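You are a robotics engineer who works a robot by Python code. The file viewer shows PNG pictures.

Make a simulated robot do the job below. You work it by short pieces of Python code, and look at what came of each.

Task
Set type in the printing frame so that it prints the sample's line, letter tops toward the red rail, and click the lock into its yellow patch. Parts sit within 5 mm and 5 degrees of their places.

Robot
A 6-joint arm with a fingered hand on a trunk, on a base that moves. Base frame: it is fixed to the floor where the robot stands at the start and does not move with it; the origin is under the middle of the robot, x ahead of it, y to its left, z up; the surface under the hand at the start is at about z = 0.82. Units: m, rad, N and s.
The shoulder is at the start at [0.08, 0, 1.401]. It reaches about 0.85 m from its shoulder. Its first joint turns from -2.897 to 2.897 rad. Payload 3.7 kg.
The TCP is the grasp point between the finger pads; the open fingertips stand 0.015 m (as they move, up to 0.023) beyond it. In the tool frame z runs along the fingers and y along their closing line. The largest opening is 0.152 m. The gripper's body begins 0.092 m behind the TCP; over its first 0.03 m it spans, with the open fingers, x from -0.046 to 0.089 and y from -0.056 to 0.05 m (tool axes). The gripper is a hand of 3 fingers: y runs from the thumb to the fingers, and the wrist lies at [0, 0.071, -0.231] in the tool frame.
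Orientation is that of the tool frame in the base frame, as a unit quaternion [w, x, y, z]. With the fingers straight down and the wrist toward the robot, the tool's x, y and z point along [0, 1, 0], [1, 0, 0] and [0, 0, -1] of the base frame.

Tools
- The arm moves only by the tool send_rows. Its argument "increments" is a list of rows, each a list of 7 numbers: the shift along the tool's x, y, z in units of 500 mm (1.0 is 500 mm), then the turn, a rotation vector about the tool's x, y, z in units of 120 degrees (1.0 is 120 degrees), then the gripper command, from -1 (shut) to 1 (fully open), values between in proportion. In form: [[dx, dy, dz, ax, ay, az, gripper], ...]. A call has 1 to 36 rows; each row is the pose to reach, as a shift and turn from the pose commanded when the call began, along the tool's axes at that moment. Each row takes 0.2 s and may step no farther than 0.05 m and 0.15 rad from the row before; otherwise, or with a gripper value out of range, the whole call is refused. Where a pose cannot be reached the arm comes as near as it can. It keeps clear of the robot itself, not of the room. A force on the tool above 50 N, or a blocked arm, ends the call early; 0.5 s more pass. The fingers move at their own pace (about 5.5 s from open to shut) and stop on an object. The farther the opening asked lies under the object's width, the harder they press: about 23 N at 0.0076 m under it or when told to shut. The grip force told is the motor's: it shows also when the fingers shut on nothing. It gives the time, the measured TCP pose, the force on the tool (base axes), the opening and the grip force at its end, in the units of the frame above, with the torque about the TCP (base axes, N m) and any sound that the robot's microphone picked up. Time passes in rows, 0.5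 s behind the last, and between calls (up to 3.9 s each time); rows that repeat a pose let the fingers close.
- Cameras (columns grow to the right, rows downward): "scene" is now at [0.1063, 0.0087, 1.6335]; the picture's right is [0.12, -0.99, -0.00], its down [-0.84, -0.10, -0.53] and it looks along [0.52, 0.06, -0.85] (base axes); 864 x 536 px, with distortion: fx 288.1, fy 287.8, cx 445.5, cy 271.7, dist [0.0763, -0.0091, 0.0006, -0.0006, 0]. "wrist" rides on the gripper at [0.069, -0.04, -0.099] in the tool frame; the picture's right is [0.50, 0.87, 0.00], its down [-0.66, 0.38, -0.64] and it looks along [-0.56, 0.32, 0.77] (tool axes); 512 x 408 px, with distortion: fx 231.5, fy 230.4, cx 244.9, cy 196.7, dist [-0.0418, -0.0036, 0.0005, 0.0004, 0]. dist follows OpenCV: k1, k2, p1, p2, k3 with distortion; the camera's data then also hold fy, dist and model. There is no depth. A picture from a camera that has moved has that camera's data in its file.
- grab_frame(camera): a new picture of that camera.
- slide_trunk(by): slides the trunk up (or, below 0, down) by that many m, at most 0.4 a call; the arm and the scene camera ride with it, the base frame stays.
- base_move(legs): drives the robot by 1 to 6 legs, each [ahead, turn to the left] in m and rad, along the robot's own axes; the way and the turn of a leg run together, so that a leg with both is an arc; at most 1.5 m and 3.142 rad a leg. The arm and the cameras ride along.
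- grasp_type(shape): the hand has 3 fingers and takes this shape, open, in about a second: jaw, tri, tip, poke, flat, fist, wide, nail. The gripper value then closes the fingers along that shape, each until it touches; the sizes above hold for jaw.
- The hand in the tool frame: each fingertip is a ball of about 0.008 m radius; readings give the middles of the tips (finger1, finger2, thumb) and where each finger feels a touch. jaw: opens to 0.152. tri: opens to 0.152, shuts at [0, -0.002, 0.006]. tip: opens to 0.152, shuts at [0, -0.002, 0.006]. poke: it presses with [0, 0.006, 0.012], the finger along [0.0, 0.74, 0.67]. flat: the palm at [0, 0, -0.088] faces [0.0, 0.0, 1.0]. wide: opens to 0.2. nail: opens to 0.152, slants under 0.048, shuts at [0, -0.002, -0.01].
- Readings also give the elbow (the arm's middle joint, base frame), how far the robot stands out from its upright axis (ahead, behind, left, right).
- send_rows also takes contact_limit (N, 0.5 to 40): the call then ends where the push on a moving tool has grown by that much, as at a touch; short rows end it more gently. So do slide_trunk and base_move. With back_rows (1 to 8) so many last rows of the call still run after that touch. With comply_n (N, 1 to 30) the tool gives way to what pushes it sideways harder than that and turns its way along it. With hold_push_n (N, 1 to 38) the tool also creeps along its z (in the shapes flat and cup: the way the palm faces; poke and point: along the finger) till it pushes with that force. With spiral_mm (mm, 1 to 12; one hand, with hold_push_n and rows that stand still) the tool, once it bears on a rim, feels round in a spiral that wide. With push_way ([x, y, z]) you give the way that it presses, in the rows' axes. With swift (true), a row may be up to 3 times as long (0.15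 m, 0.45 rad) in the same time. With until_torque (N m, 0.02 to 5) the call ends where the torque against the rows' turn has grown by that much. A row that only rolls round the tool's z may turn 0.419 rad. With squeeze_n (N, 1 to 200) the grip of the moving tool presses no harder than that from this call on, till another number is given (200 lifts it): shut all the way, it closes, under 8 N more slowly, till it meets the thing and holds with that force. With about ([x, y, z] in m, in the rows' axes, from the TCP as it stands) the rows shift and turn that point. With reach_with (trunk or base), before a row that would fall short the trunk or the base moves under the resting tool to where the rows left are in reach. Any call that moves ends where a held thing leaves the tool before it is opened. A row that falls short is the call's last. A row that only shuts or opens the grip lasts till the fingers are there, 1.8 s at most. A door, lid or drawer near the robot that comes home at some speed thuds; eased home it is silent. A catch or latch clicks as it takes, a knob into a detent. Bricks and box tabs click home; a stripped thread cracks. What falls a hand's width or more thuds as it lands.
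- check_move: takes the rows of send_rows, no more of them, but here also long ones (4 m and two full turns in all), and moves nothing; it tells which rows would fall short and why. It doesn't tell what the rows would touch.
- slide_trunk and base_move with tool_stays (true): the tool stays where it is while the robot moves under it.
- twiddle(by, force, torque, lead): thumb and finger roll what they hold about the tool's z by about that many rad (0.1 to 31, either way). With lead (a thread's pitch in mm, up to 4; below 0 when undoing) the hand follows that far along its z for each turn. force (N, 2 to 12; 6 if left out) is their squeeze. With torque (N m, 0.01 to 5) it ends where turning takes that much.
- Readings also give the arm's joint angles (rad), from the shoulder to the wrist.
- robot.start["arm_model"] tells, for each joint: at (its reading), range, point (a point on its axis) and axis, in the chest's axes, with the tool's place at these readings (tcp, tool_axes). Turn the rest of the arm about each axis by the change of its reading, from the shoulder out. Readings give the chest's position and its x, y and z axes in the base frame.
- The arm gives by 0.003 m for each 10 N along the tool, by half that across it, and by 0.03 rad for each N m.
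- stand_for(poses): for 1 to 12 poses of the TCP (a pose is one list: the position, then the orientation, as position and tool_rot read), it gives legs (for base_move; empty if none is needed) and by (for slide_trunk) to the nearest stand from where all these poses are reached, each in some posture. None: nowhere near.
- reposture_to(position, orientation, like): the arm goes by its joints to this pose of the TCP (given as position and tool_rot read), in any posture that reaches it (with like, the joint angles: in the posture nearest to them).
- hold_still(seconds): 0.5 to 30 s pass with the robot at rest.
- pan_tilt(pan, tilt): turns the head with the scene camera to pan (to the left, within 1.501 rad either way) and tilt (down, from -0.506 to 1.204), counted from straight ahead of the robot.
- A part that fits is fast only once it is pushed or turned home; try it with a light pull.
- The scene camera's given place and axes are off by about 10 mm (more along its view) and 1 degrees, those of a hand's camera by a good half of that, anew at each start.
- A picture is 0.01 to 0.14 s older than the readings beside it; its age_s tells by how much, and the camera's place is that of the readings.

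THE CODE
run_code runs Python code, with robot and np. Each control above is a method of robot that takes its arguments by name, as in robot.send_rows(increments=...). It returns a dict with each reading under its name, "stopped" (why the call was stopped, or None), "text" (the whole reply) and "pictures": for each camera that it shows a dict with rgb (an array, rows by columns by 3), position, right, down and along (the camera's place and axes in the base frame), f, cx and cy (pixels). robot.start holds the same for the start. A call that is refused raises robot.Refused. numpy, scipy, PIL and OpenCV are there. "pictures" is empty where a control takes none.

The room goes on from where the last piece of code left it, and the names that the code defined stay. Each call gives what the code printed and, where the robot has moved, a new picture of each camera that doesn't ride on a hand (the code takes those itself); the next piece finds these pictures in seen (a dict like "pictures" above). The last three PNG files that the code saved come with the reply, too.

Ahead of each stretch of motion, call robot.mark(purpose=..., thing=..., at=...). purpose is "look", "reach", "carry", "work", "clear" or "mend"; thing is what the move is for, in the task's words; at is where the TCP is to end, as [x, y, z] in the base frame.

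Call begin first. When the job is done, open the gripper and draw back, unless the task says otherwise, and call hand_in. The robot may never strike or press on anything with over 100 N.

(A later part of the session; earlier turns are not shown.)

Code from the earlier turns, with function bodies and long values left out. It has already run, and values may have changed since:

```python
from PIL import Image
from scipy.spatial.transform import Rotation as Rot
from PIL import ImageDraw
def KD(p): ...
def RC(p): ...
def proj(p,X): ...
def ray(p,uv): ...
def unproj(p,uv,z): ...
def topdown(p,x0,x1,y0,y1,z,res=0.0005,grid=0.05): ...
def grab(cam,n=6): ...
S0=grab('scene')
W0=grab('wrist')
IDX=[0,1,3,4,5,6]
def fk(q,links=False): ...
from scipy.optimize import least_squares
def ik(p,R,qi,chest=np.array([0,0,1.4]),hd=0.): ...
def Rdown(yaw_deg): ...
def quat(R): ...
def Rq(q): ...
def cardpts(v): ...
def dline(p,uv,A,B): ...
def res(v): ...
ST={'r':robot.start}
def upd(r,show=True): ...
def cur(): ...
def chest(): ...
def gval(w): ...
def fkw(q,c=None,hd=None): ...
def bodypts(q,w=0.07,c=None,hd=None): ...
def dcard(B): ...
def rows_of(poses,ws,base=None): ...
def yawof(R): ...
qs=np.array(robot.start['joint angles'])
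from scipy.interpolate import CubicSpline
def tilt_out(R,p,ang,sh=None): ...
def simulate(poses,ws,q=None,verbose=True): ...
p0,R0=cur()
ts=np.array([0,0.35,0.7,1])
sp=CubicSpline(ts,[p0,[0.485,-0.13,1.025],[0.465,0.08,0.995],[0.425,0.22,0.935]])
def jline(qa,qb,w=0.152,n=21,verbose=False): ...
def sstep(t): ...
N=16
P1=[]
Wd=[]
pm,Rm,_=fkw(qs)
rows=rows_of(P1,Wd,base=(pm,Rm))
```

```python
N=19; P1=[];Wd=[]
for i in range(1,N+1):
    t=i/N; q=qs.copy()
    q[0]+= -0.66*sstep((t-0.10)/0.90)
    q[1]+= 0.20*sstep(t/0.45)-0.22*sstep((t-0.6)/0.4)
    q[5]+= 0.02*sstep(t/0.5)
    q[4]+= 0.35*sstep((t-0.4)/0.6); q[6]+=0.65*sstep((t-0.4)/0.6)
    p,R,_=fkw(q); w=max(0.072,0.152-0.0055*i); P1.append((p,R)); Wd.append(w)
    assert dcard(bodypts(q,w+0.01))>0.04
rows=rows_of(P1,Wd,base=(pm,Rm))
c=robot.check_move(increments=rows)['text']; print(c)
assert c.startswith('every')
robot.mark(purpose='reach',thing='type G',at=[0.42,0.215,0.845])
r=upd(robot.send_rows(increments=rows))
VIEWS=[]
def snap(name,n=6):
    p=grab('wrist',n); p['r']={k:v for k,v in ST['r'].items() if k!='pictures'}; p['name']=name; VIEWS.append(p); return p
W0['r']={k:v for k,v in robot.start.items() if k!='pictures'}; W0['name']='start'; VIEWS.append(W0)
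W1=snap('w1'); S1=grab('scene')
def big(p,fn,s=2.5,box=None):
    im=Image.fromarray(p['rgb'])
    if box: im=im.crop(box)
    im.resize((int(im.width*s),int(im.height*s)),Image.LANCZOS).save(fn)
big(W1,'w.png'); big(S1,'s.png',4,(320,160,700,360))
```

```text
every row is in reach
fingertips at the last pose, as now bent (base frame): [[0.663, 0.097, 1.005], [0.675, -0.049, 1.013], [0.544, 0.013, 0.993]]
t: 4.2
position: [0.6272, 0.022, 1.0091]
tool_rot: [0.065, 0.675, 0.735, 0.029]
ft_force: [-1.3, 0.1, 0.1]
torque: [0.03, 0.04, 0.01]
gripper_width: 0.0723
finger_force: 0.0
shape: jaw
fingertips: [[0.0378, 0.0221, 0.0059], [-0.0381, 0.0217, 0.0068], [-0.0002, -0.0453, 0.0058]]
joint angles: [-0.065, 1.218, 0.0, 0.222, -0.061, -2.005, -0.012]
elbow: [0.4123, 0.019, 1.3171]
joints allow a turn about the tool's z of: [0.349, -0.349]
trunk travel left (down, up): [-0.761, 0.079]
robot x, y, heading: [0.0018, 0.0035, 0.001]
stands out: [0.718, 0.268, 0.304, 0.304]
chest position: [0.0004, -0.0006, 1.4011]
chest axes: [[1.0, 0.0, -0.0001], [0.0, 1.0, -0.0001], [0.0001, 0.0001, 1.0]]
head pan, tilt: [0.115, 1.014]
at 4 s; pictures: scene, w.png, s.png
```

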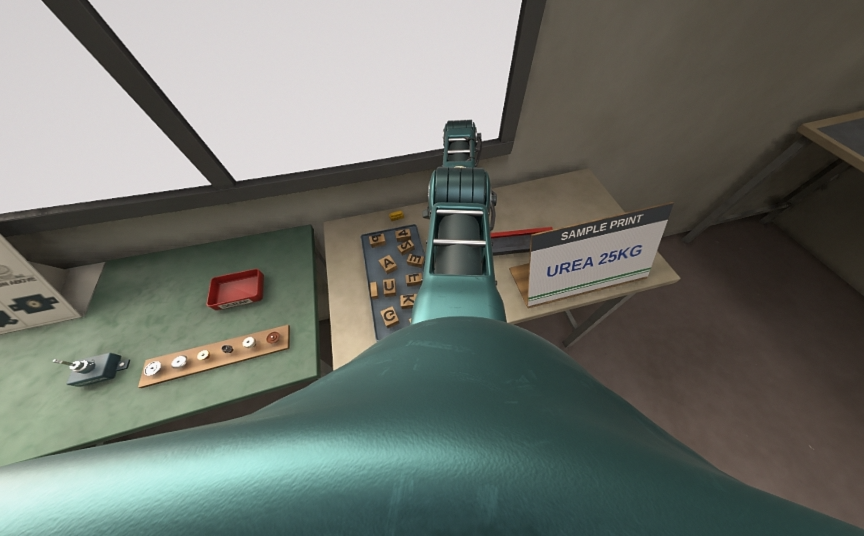

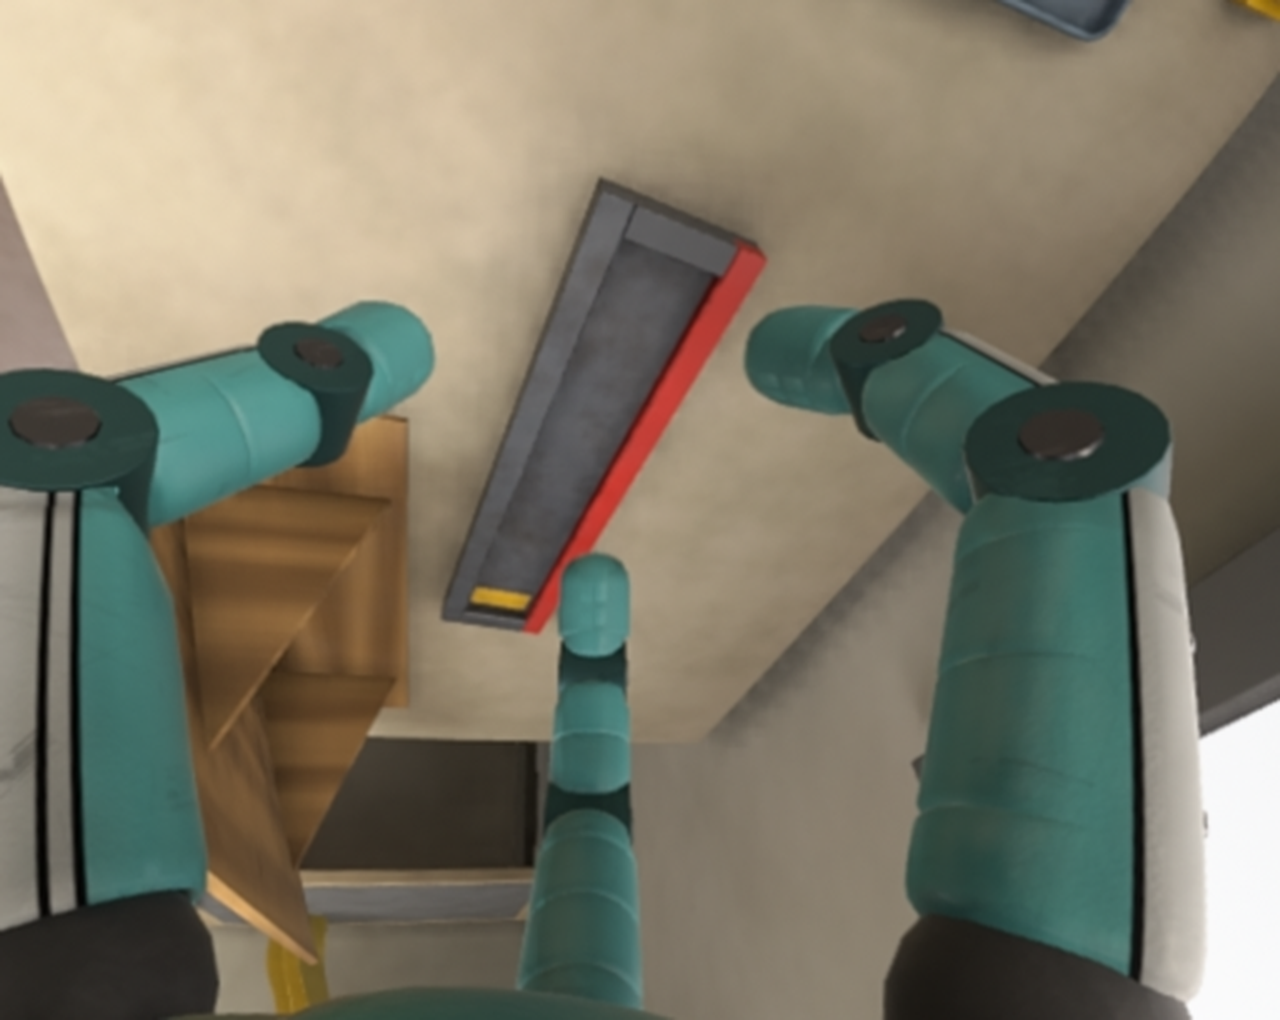

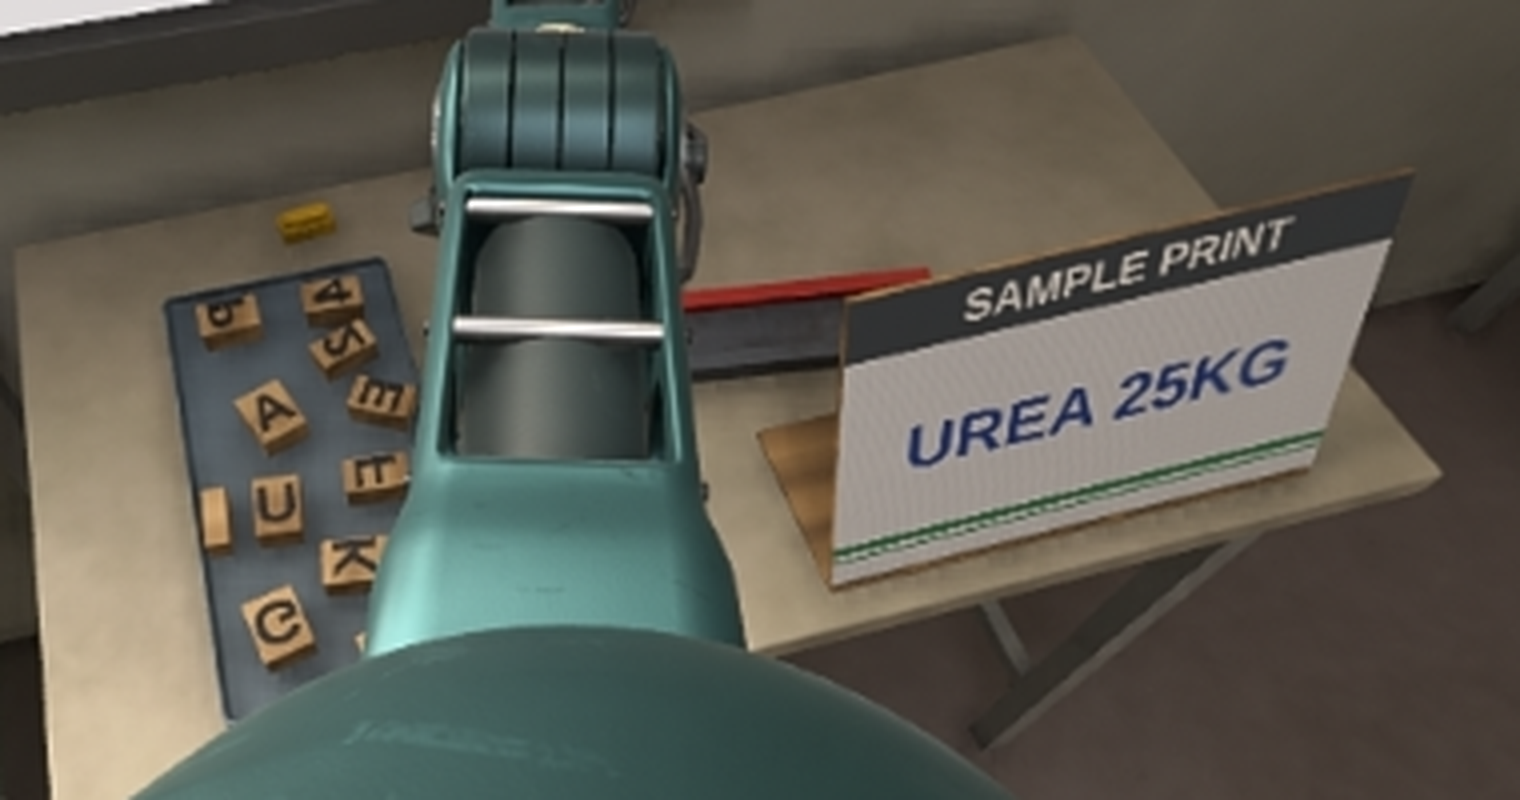

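```python
def tri(obs):
    A=np.zeros((3,3)); b=np.zeros(3)
    for p,uv in obs:
        d=ray(p,uv)[0]; M=np.eye(3)-np.outer(d,d); A+=M; b+=M@p['position']
    X=np.linalg.solve(A,b); return X,[np.round(proj(p,X)-uv,1) for p,uv in obs]
sc=lambda u,v:np.array([320+(u+.5)/4-.5,160+(v+.5)/4-.5]); wc=lambda u,v:np.array([(u+.5)/2.5-.5,(v+.5)/2.5-.5])
for n,a,b,z in [('red L',sc(536,306),wc(767,258),0.84),('red R',sc(927,267),wc(540,634),0.84),('foot',sc(756,432),wc(409,420),0.828),('tray',sc(381,258),wc(1093,40),0.83),('table',sc(1070,33),wc(705,742),0.82),('card TL',sc(843,297),wc(316,962),1.05)]:
    print(n,unproj(S0,a,z),unproj(W1,b,z),tri([(S0,a),(W1,b)]))
p,R=cur(); print(R.T@(W1['position']-p), (RC(W1)@R))
p_,R_=np.array(robot.start['position']),Rq(robot.start['tool_rot']); print(R_.T@(W0['position']-p_))
print(fkw(np.array(ST['r']['joint angles']))[0]-p, P1[-1][0]-p)
qG,e=ik((0.42,0.22,0.92),Rdown(-57),[-0.35,0.31,0,1.34,0.7,-1.74,1.49]); print(qG,e)
jline(np.array(ST['r']['joint angles']),qG,0.072,11,True)
```

```text
red L [0.7454 0.0541 0.84  ] [0.7137 0.0499 0.84  ] (array([0.6816, 0.0553, 0.9093]), [array([-1.9,  1.8]), array([0.7, 9.7])])
red R [ 0.8277 -0.2862  0.84  ] [ 0.7908 -0.2951  0.84  ] (array([ 0.7882, -0.2737,  0.8636]), [array([-0.8,  4. ]), array([4.2, 5.2])])
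foot [ 0.6432 -0.1394  0.828 ] [ 0.6125 -0.137   0.828 ] (array([ 0.6171, -0.1287,  0.8502]), [array([-2.1,  2.8]), array([3. , 7.5])])
tray [0.7925 0.2007 0.83  ] [0.7654 0.1934 0.83  ] (array([0.7415, 0.1831, 0.8766]), [array([1.3, 2.7]), array([12.8,  1.2])])
table [ 1.1809 -0.4589  0.82  ] [ 1.1514 -0.4761  0.82  ] (array([ 1.134 , -0.4466,  0.8407]), [array([0.5, 3.2]), array([3.3, 2.5])])
card TL [ 0.6057 -0.1536  1.05  ] [ 0.7024 -0.4823  1.05  ] (array([ 0.6115, -0.1493,  1.0678]), [array([ 0. , -6.4]), array([-14., -15.])])
[ 0.0699 -0.0409 -0.099 ] [[ 0.5002  0.8659 -0.0015]
 [-0.6643  0.3826 -0.6422]
 [-0.5555  0.3222  0.7666]]
[ 0.0698 -0.0423 -0.0995]
[ 0.0007 -0.0004  0.0006] [-0.0017 -0.0014 -0.0003]
[-0.4009  0.3613  0.      1.562   0.7495 -1.9492  1.6748] 6.149912033637841e-09
0.0 [0.628 0.022 1.01 ] 5 [ 0.14 -0.04 -0.99] 0.138
0.1 [0.633 0.044 0.992] -2 [ 0.19 -0.06 -0.98] 0.156
0.2 [0.631 0.067 0.976] -9 [ 0.22 -0.08 -0.97] 0.175
0.3 [0.624 0.09  0.962] -16 [ 0.24 -0.09 -0.97] 0.195
0.4 [0.611 0.112 0.95 ] -23 [ 0.24 -0.1  -0.96] 0.216
0.5 [0.591 0.133 0.939] -30 [ 0.23 -0.1  -0.97] 0.237
0.6 [0.567 0.154 0.93 ] -36 [ 0.21 -0.09 -0.97] 0.255
0.7 [0.537 0.173 0.924] -42 [ 0.17 -0.08 -0.98] 0.267
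0.8 [0.502 0.191 0.92 ] -48 [ 0.13 -0.06 -0.99] 0.278
0.9 [0.463 0.206 0.919] -53 [ 0.07 -0.03 -1.  ] 0.292
1.0 [0.42  0.219 0.921] -57 [-0.  0. -1.] 0.305
at 4 s; pictures: none, as the robot has not moved
```

```python
tp=np.array([0.41,0.215,0.915]); qG,e=ik(tp,Rdown(-58),qG); print(qG,e)
r=upd(robot.reposture_to(position=list(tp),orientation=quat(Rdown(-58)),like=[float(x) for x in qG]))
W2=snap('w2'); S2=grab('scene')
big(W2,'w.png'); topdown(W2,0.28,0.56,0.02,0.32,0.85,res=0.0003,grid=0.02).save('td.png')
```

```text
[-0.3986  0.3219  0.      1.6045  0.7492 -1.9417  1.6883] 4.705391505883569e-10
t: 7.1
position: [0.4101, 0.2148, 0.915]
tool_rot: [-0.003, 0.961, 0.275, 0.0]
ft_force: [0.8, -0.5, 0.9]
torque: [-0.02, 0.01, -0.01]
gripper_width: 0.0723
finger_force: 0.1
shape: jaw
fingertips: [[0.0378, 0.0221, 0.0059], [-0.0381, 0.0217, 0.0068], [-0.0002, -0.0453, 0.0058]]
joint angles: [-0.398, 0.321, 0.0, 1.6, 0.752, -1.937, 1.686]
elbow: [0.21, 0.0527, 1.0903]
trunk travel left (down, up): [-0.761, 0.079]
robot x, y, heading: [0.0018, 0.0035, 0.001]
stands out: [0.507, 0.268, 0.314, 0.304]
chest position: [-0.0004, 0.0006, 1.4001]
chest axes: [[1.0, 0.0, 0.0], [0.0, 1.0, 0.0], [0.0, 0.0, 1.0]]
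head pan, tilt: [0.115, 1.014]
at 7 s; pictures: scene, w.png, td.png
```

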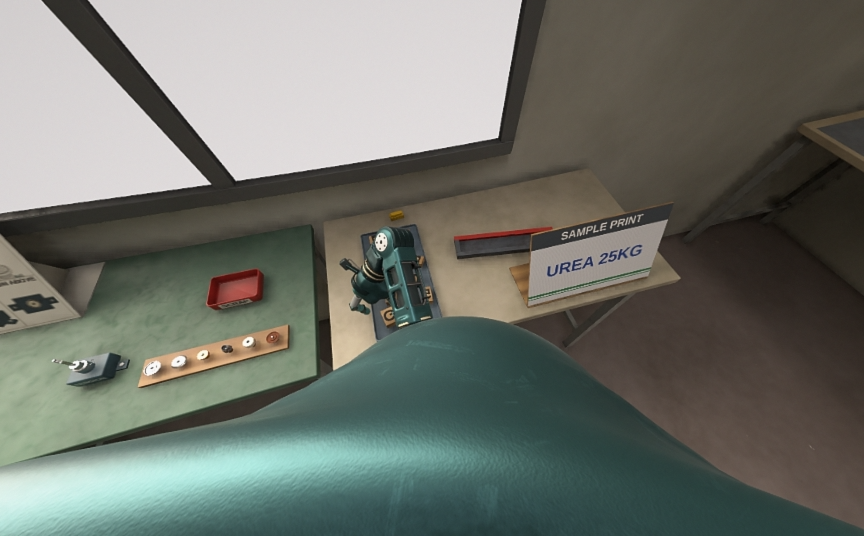

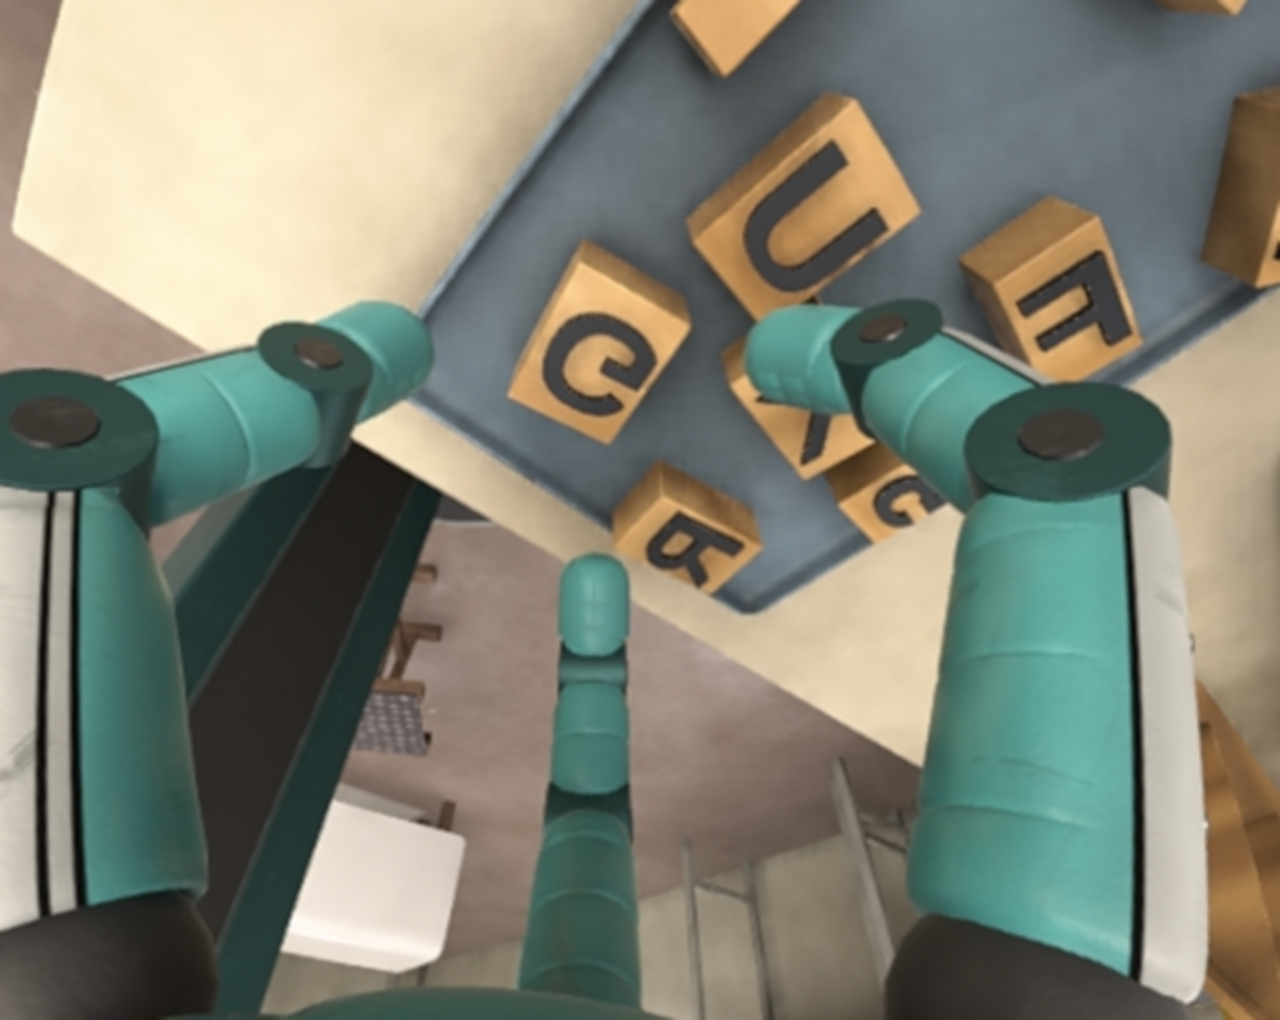

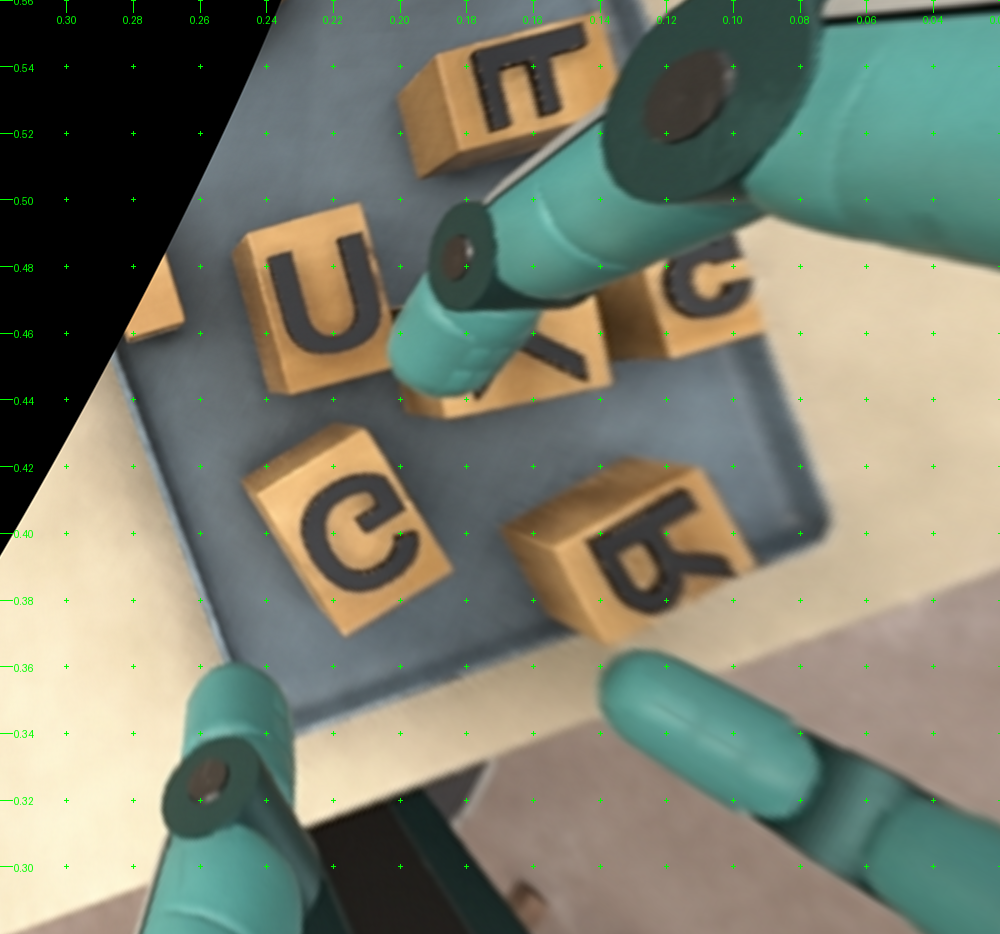

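```python
def toolcam(p,cal=np.zeros(6)):
    # nominal hand camera in the tool frame, with a correction
    q=dict(p); M=np.array([[0.5,0.866,0],[-0.6643,0.3835,-0.6417],[-0.5557,0.3208,0.767]]); u,_,vt=np.linalg.svd(M); M=u@vt
    M=M@Rot.from_rotvec(cal[3:]).as_matrix().T
    q['position']=np.array([0.0693,-0.04,-0.099])+cal[:3]; q['right'],q['down'],q['along']=M; return q
def crops(items,fn,s=8,h=40,cols=3):
    W=2*h*s; out=Image.new('RGB',(W*cols,W*((len(items)+cols-1)//cols)))
    for k,(p,c,marks) in enumerate(items):
        x0,y0=int(c[0])-h,int(c[1])-h
        im=Image.fromarray(p['rgb']).crop((x0,y0,x0+2*h,y0+2*h)).resize((W,W),Image.BICUBIC); d=ImageDraw.Draw(im)
        for m in marks:
            u,v=(m[0]-x0+.5)*s,(m[1]-y0+.5)*s; d.ellipse([u-1.5,v-1.5,u+1.5,v+1.5],fill=(255,0,0))
        out.paste(im,(W*(k%cols),W*(k//cols)))
    out.save(fn)
def ballring(c,X,rad,n=48):
    d=X-c['position']; L=np.linalg.norm(d); d/=L; a=np.cross(d,[0,0,1.]); a/=np.linalg.norm(a); b=np.cross(d,a); th=np.linspace(0,2*np.pi,n,endpoint=False)
    rr=rad*np.sqrt(1-(rad/L)**2); return X-d*rad*rad/L+rr*(np.outer(np.cos(th),a)+np.outer(np.sin(th),b))
items=[]
for p in (W0,W1):
    c=toolcam(p)
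    for X in np.array(p['r']['fingertips']):
        items.append((p,proj(c,X),proj(c,ballring(c,X,0.008))))
crops(items,'c.png',s=6)
for p in VIEWS:
    R=Rq(p['r']['tool_rot']); print(R.T@(p['position']-p['r']['position']), p['position'])
# trunk column
for uv in [(352,445),(415,480),(440,495),(190,715),(215,980),(262,1005)]:
    d=ray(W2,wc(*uv))[0]; print(uv,np.degrees(np.arctan2(d[1],d[0])).round(1),'x at y=0:',(W2['position']-d*W2['position'][1]/d[1]).round(3))
print('table edge',unproj(W2,[wc(14,233),wc(915,765)],0.82))
```

```text
[ 0.0698 -0.0423 -0.0995] [ 0.4558 -0.2626  1.1269]
[ 0.0699 -0.0409 -0.099 ] [0.5678 0.0924 1.0978]
[ 0.0676 -0.0418 -0.0991] [0.4455 0.2854 1.0145]
(352, 445) -156.5 x at y=0: [-0.209  0.     0.22 ]
(415, 480) -147.1 x at y=0: [0.005 0.    0.441]
(440, 495) -143.2 x at y=0: [0.064 0.    0.504]
(190, 715) -156.7 x at y=0: [-0.218  0.     0.711]
(215, 980) -147.0 x at y=0: [0.006 0.    0.951]
(262, 1005) -143.4 x at y=0: [0.061 0.    0.965]
table edge [[ 0.2446  0.3376  0.82  ]
 [ 0.4421 -0.2012  0.82  ]]
at 7 s; pictures: c.png
```

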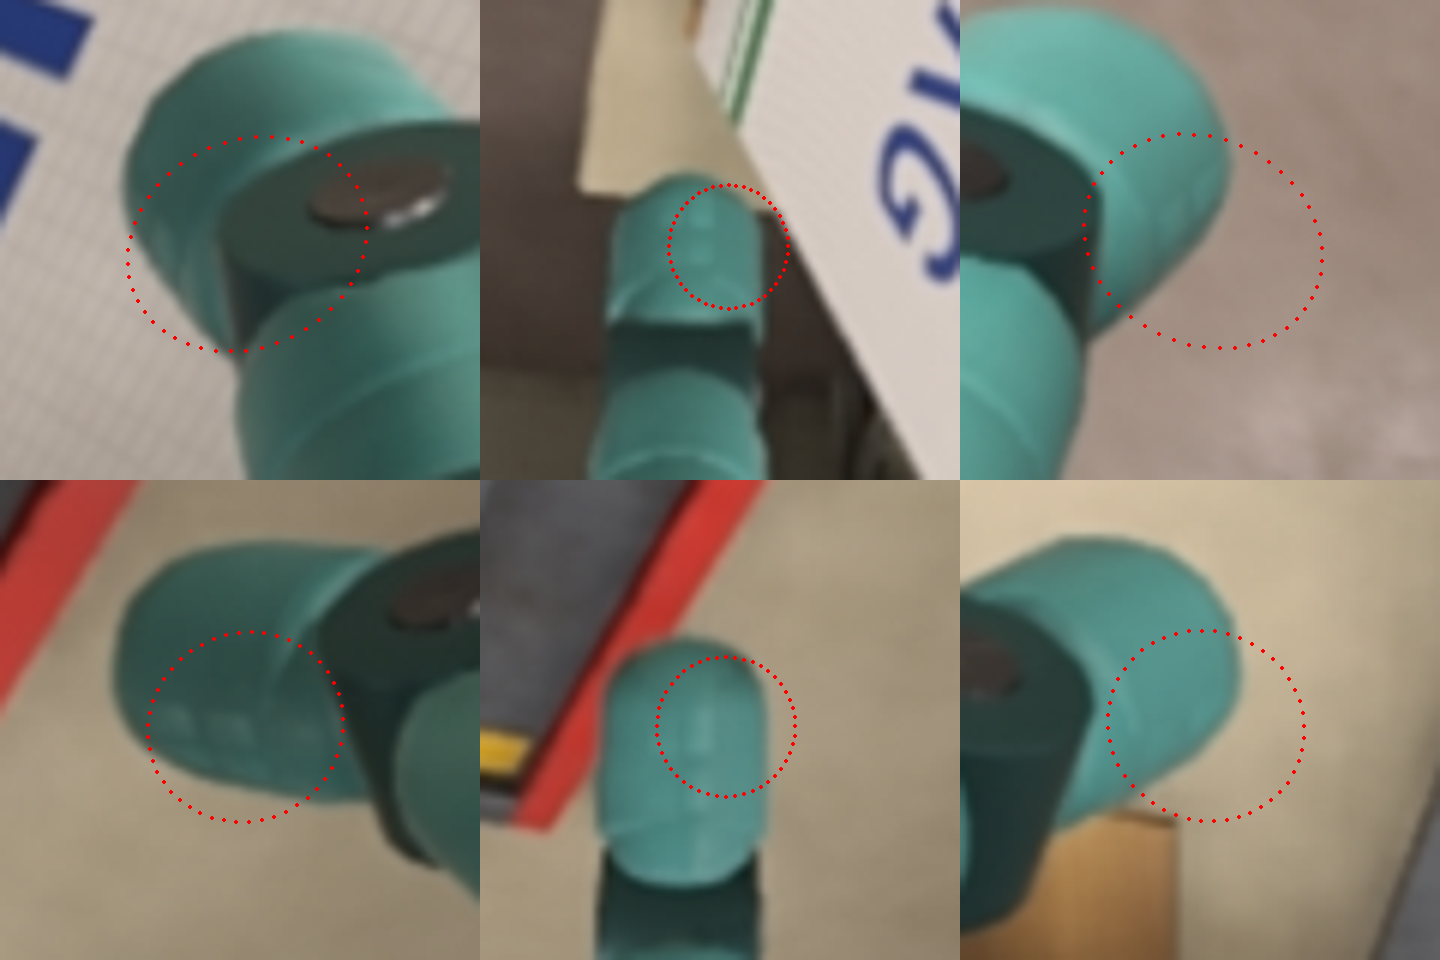

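```python
EP=[[(140,240),(125,190),(132,140),(160,95),(205,57),(260,33),(310,29),(355,38)],
[(612,250),(618,220),(640,195),(665,177),(688,172),(715,178),(742,200),(757,225),(761,255)],
[(1040,7),(1100,14),(1150,37),(1195,78),(1220,120),(1230,165),(1222,205)],
[(150,757),(125,725),(113,680),(120,625),(145,585),(190,555),(240,542)],
[(603,715),(612,680),(640,650),(688,637),(730,648),(756,675),(765,715)],
[(1100,537),(1160,548),(1205,580),(1233,630),(1241,680),(1228,725),(1195,762)]]
TIPOBS=[]
for k,(p,c,_) in enumerate(items):
    x0,y0=int(c[0])-40,int(c[1])-40
    e=(np.array(EP[k])-[480*(k%3),480*(k//3)]+.5)/6-.5+[x0,y0]
    a=np.radians([30,150,270][k%3]); rr=[0.0840,0.0442][k//3]
    X=0.5*(np.array([rr*np.cos(a),rr*np.sin(a),0.006])+np.array(p['r']['fingertips'][k%3]))
    TIPOBS.append((X,e))
def tipres(cal,rad):
    c=toolcam(W0,cal); out=[]
    for X,e in TIPOBS:
        d=ray(c,e); v=X-c['position']; out+=list((np.linalg.norm(np.cross(d,v),axis=1)-rad)/0.0008)
    return out
r=least_squares(lambda v:np.r_[tipres(v[:6],v[6]),v[:3]/0.006,v[3:6]/0.01],np.r_[np.zeros(6),0.009],x_scale=0.001)
print('tips only',r.x,np.std(r.fun[:-6])*0.8)
CAL=r.x[:6].copy(); RAD=r.x[6]
def wcam(p,cal=None,dp=np.zeros(6)):
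    c=toolcam(p,CAL if cal is None else cal); R=Rot.from_rotvec(dp[3:]).as_matrix()@Rq(p['r']['tool_rot'])
    c['position']=np.array(p['r']['position'])+dp[:3]+R@c['position']
    for k in ('right','down','along'): c[k]=R@c[k]
    return c
def scam(p,cal=None):
    cal=SCAL if cal is None else cal
    q=dict(p); M=RC(p); q['position']=p['position']+M.T@cal[:3]; q['right'],q['down'],q['along']=Rot.from_rotvec(cal[3:]).as_matrix()@M; return q
big(S2,'s.png',8,(500,190,690,320)); big(S0,'s2.png',10,(350,200,470,345))
big(W2,'w.png',6,(190,25,390,245))
```

```text
tips only [-0.0055  0.0078  0.0044  0.0059  0.0027 -0.0091  0.0091] 0.252093063798903
at 7 s; pictures: s.png, s2.png, w.png
```

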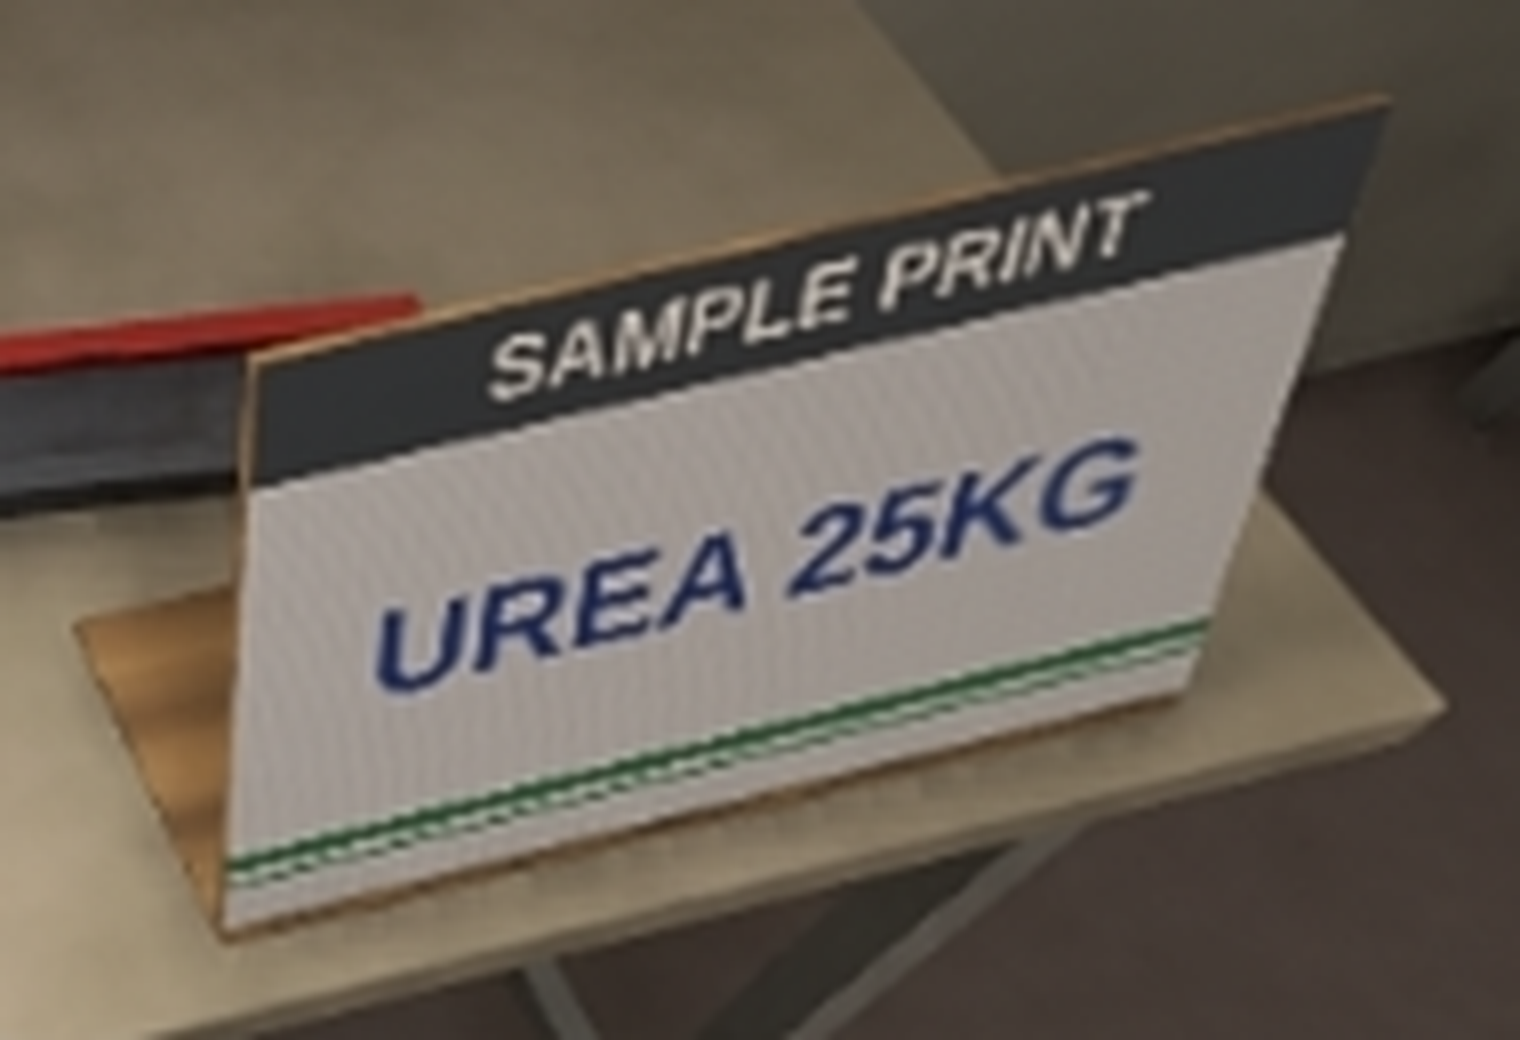

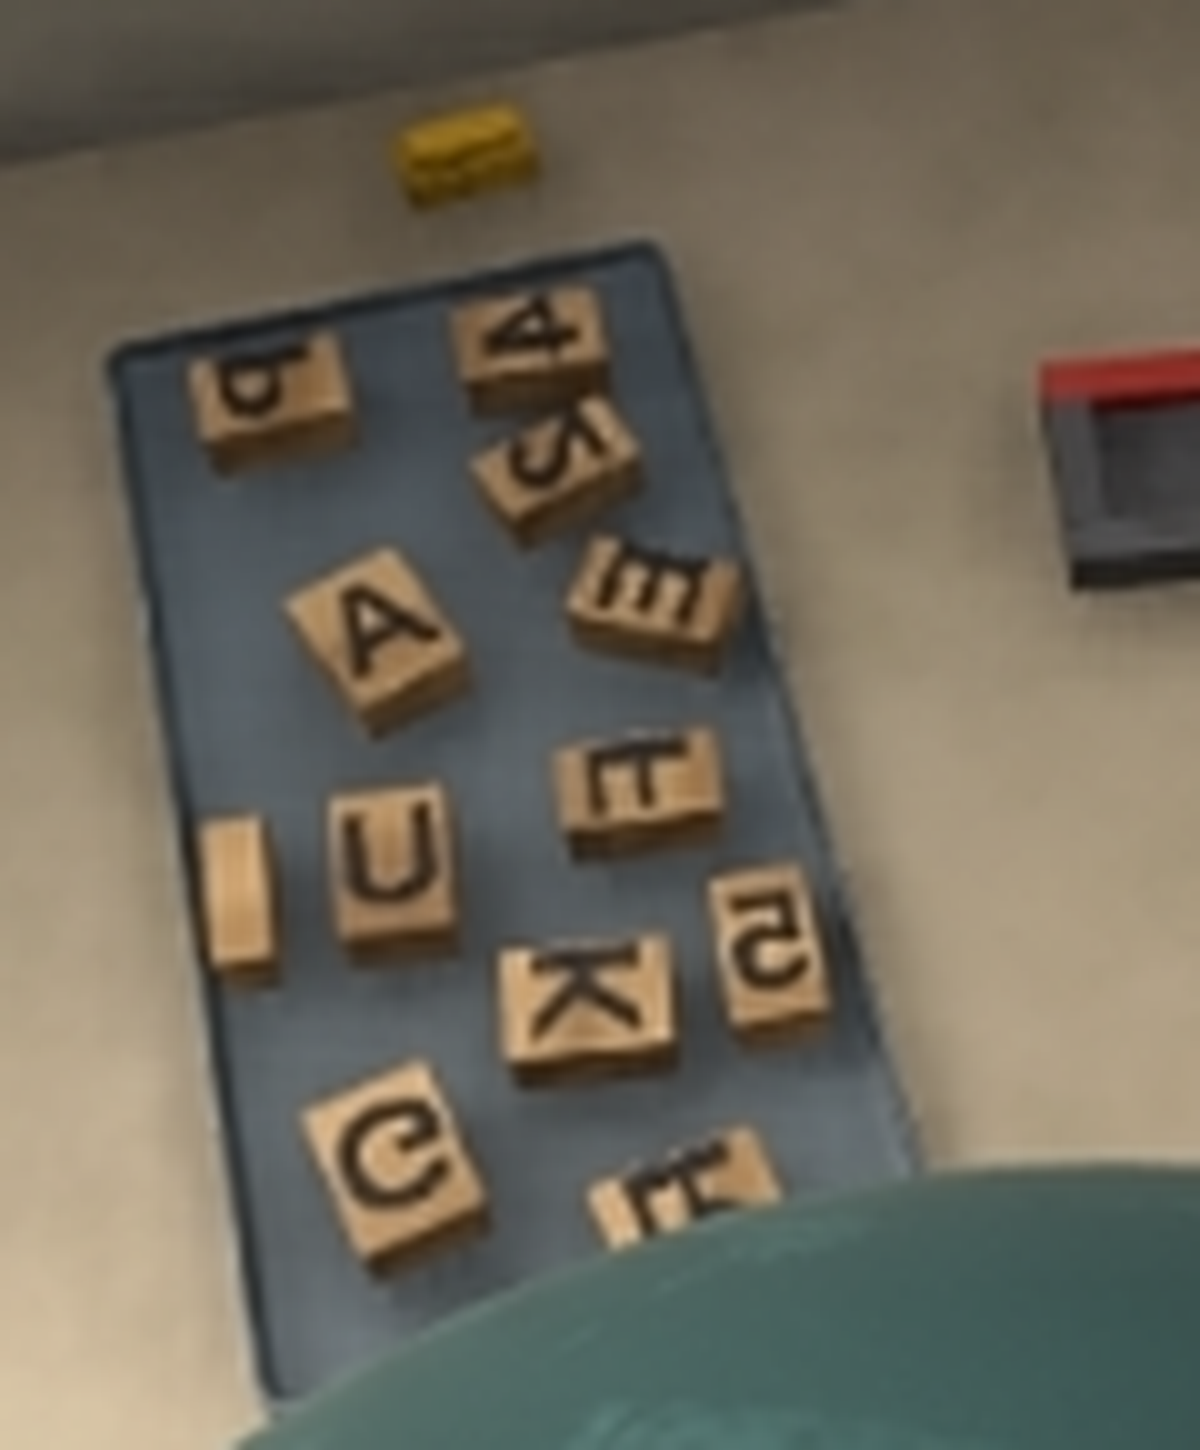

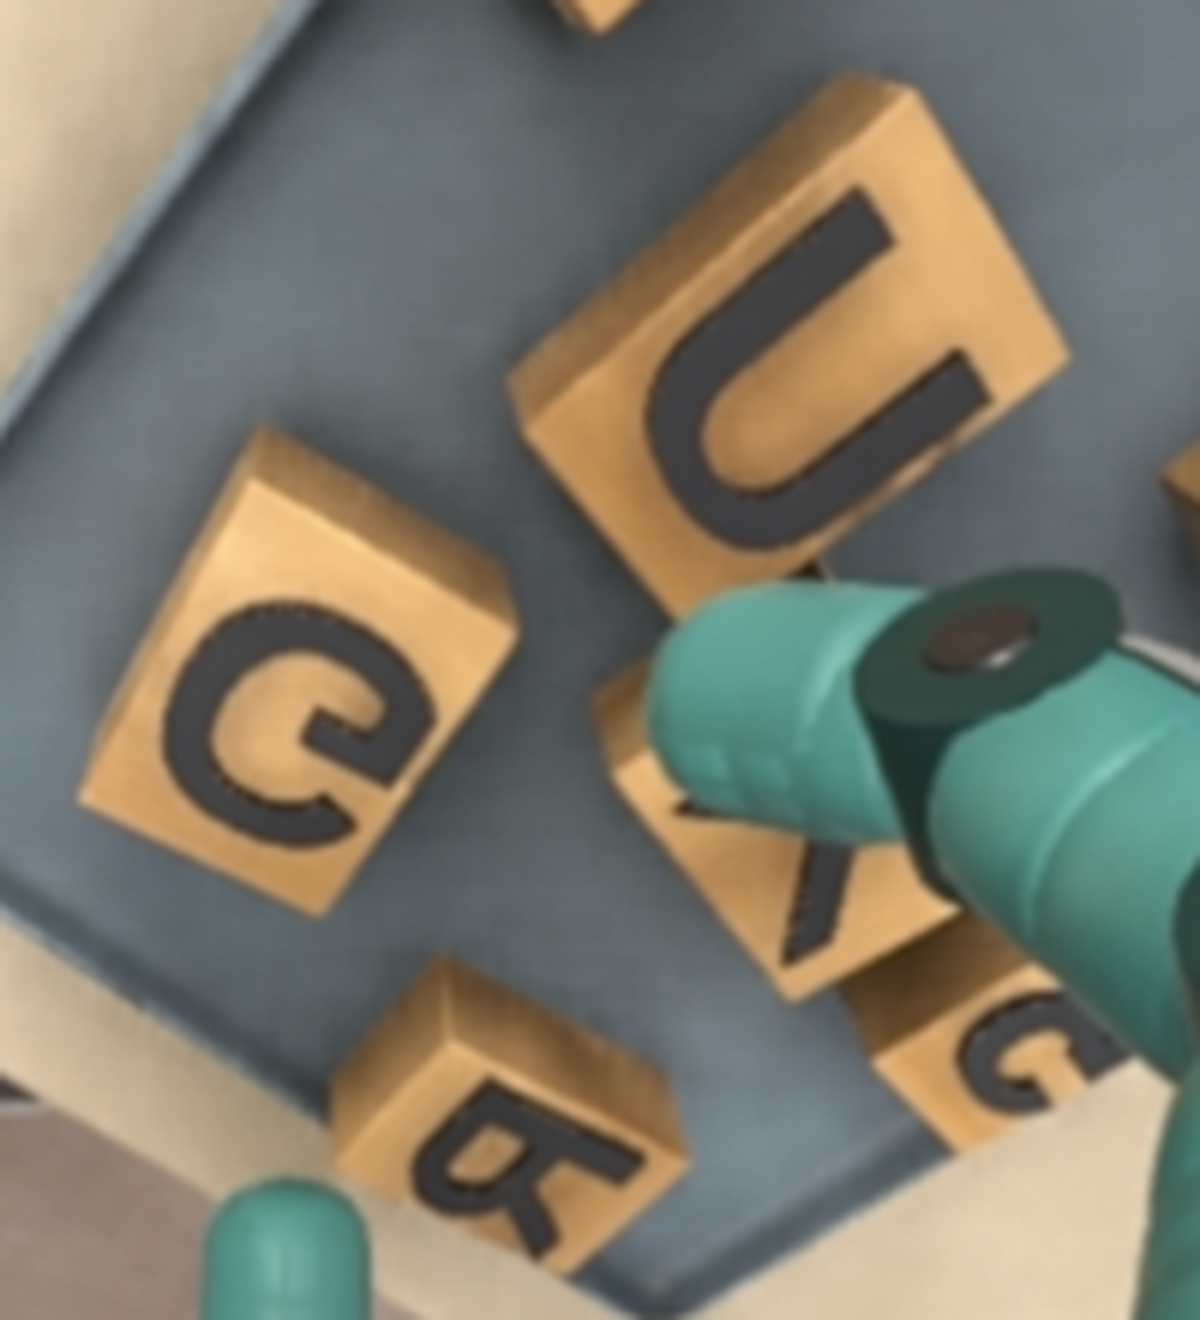

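```python
def cc(s,o): return lambda u,v: np.array([o[0]+(u+.5)/s-.5,o[1]+(v+.5)/s-.5])
s10=cc(10,(350,200)); s8=cc(8,(500,190)); w6=cc(6,(190,25))
# points: (height class, [(view,uv)])
PT=[('top',[('S',s10(303,1103)),(2,w6(254,479))]),('top',[('S',s10(421,1060)),(2,w6(521,633))]),('top',[('S',s10(488,1208)),(2,w6(320,918))]),('top',[('S',s10(366,1256)),(2,w6(77,799))]),
('top',[('S',s10(328,793)),(2,w6(910,87))]),('top',[('S',s10(444,780)),(2,w6(1073,356))]),('top',[('S',s10(337,940)),(2,w6(524,430))]),
('top',[('S',s10(508,1063)),(2,w6(612,768))]),('top',[('S',s10(677,1042)),(2,w6(795,1003))]),('top',[('S',s10(587,1185)),(2,w6(455,1043))]),('top',[('S',s10(752,1125)),(2,w6(692,1162))]),
('top',[('S',s10(731,1025)),(2,w6(875,1060))]),(None,[('S',s10(213,965)),(2,w6(600,38))]),
('top',[('S',s10(560,832)),(2,wc(995,282))]),('top',[('S',s10(553,748)),(2,wc(1098,218))]),('top',[('S',s10(712,728)),(2,wc(1141,342))]),
(None,[('S',s8(1390,97)),(0,wc(778,934)),(1,wc(316,962))]),(None,[('S',s8(1343,235)),(0,wc(737,842))]),(None,[('S',s8(1185,692)),(0,wc(600,587))]),
(None,[('S',s8(375,612)),(0,wc(985,100))]),(None,[('S',s8(1152,192)),(0,wc(831,853))]),(None,[('S',s8(74,625)),(1,wc(409,420))]),
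('rail',[('S',s10(1040,362)),(1,wc(767,258))]),('rail',[('S',s8(415,294)),(1,wc(540,634))]),
('tab',[('S',s8(1447,705)),(0,wc(553,648))]),('tab',[('S',sc(1070,33)),(1,wc(705,742))])]
LINES={'front':[(2,wc(14,233)),(2,wc(915,765)),(2,wc(440,490)),(0,wc(553,648)),(0,wc(652,0)),(1,wc(0,178)),(1,wc(78,368)),('S',s8(1447,705)),('S',s8(170,1032))],
'back':[(1,wc(1280,72)),(1,wc(705,742)),('S',sc(1070,33)),('S',sc(14,248))],'left':[(2,wc(14,233)),(2,wc(62,0)),('S',sc(14,248)),('S',sc(50,795))]}
def ba(v,out=False):
    cal,rad,scal,dps,hs,tb=v[:6],v[6],v[7:13],v[13:31].reshape(3,6),dict(zip(('top','rail','tab'),v[31:34])),v[34:38]
    X=v[38:].reshape(-1,3); C={k:wcam(VIEWS[k],cal,dps[k]) for k in range(3)}; C['S']=scam(S0,scal)
    r=list(np.array(tipres(cal,rad))*0.7)+list(cal[:3]/0.006)+list(cal[3:]/0.01)+list(scal[:3]/0.012)+list(scal[3:]/0.017)+list((dps/[.0006,.0006,.0006,.002,.002,.002]).ravel())
    for (cl,obs),x in zip(PT,X):
        e=[(proj(C[k],x)-uv) for k,uv in obs]; r+=list(np.ravel(e)/0.5)
        if cl: r.append((x[2]-hs[cl])/0.0002)
        if out: print(cl,x,np.round(e,1).ravel())
    u=np.array([np.cos(tb[0]),np.sin(tb[0]),0]); l=np.array([-u[1],u[0],0]); z=np.array([0,0,hs['tab']])
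    for nm,A,d in [('front',u*tb[1]+z,l),('back',u*tb[2]+z,l),('left',l*tb[3]+z,u)]:
        e=[dline(C[k],uv,A,A+d) for k,uv in LINES[nm]]; r+=list(np.array(e)/0.7)
        if out: print(nm,np.round(e,1))
    return np.array(r)
X0=[tri([((S0 if k=='S' else wcam(VIEWS[k])),uv) for k,uv in obs])[0] for _,obs in PT]
v0=np.r_[CAL,RAD,np.zeros(24),0.85,0.84,0.82,0.35,0.345,0.9,0.23,np.ravel(X0)]
r=least_squares(ba,v0,x_scale=0.001,max_nfev=12); ba(r.x,True)
sd=np.sqrt(np.diag(np.linalg.inv(r.jac.T@r.jac)))
print('cal',r.x[:7],sd[:7]); print('scal',r.x[7:13]); print(r.x[13:31].reshape(3,6)); print('h',r.x[31:38],sd[31:38])
CAL=r.x[:6].copy(); SCAL=r.x[7:13].copy(); BA=r.x.copy()
```

```text
top [0.4124 0.2331 0.8397] [-1.1 -0.3  0.1  0.2]
top [0.433  0.2003 0.8397] [-0.4 -1.2 -0.2  0.3]
top [0.3886 0.1721 0.8396] [-0.8 -1.1 -0.1  0.5]
top [0.3679 0.2057 0.8396] [-1.7 -0.3  0.3  0.5]
top [0.4931 0.2378 0.8398] [ 1.   6.6  0.8 -0.5]
top [0.5032 0.2034 0.8398] [ 1.1  6.2  0.9 -0.6]
top [0.4443 0.224  0.8399] [ 1.   6.5  1.  -0.8]
top [0.4363 0.1763 0.8396] [-1.  -1.7 -0.2  0.5]
top [0.4471 0.1247 0.8397] [-0.2 -1.1 -0.2  0.2]
top [0.3966 0.1413 0.8397] [ 0.3 -0.3 -0.1 -0. ]
top [0.4216 0.0982 0.8397] [-0.2 -0.7 -0.1  0.2]
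top [0.4553 0.1078 0.8397] [ 0.4 -1.3 -0.4  0. ]
None [0.4649 0.2568 0.8426] [ 4.1 -3.5 -1.  -0.3]
top [0.5184 0.1732 0.8397] [-0.  -2.3 -0.4  0.1]
top [0.547  0.1799 0.8397] [ 0.3 -1.8 -0.3 -0. ]
top [0.5594 0.132  0.8397] [-0.2 -1.7 -0.3  0.1]
None [ 0.7237 -0.5376  1.0455] [ 0.7  0.7  0.6 -0.1 -0.2 -0.1]
None [ 0.7083 -0.5449  1.0014] [-0.3 -0.6 -0.3 -0.1]
None [ 0.6327 -0.5823  0.8187] [-0.2  0.6  0.2  0.4]
None [ 0.5549 -0.2325  0.9434] [-0.1 -0.5 -0.1 -0.1]
None [ 0.6915 -0.4638  1.0319] [-0.4 -0.4 -0.2  0. ]
None [ 0.6195 -0.1534  0.8147] [ 0. -0. -0. -0.]
rail [0.7167 0.0438 0.8384] [-0.7 -0.8 -0.3  0. ]
rail [ 0.7937 -0.2966  0.8384] [ 0.3 -0.1  0.1 -0.3]
tab [ 0.638  -0.6769  0.8189] [-0.1  0.5  0.2  0.3]
tab [ 1.1376 -0.4647  0.8189] [ 0.  -0.2 -0.1 -0.2]
front [ 0.6  0.5  0.3  0.2 -0.2 -0.2 -0.6  0.6 -1.2]
back [ 0.4  0.9  0.4 -2.1]
left [-0.5 -0.8  1.3  2.1]
cal [-0.0038  0.0095  0.0048  0.0178 -0.0102 -0.0039  0.0091] [0.0005 0.0006 0.0008 0.0032 0.0031 0.0028 0.0003]
scal [ 0.0071  0.017  -0.0054  0.0117 -0.0027 -0.0002]
[[ 0.0003 -0.0001  0.0001 -0.0014 -0.0009  0.0015]
 [-0.0004 -0.0002 -0.0008  0.0018  0.002  -0.0015]
 [ 0.0002  0.0003  0.0007 -0.001   0.0008 -0.    ]]
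h [0.8397 0.8384 0.8189 0.3732 0.3463 0.886  0.2172] [0.0015 0.0026 0.0019 0.0029 0.0014 0.0031 0.0017]
at 7 s; pictures: none, as the robot has not moved
```

```python
out=Image.new('RGB',(1500,750))
for k,p in enumerate((S0,S1,S2)):
    out.paste(topdown(scam(p),0.33,0.705,0.06,0.31,0.84,res=0.0005,grid=0.05),(500*k,0))
out.save('s.png')
topdown(wcam(W2),0.33,0.705,0.06,0.31,0.84,res=0.0005,grid=0.05).save('td.png')
big(grab('wrist',1),'w.png',2.5)
```

```text
at 7 s; pictures: s.png, td.png, w.png
```

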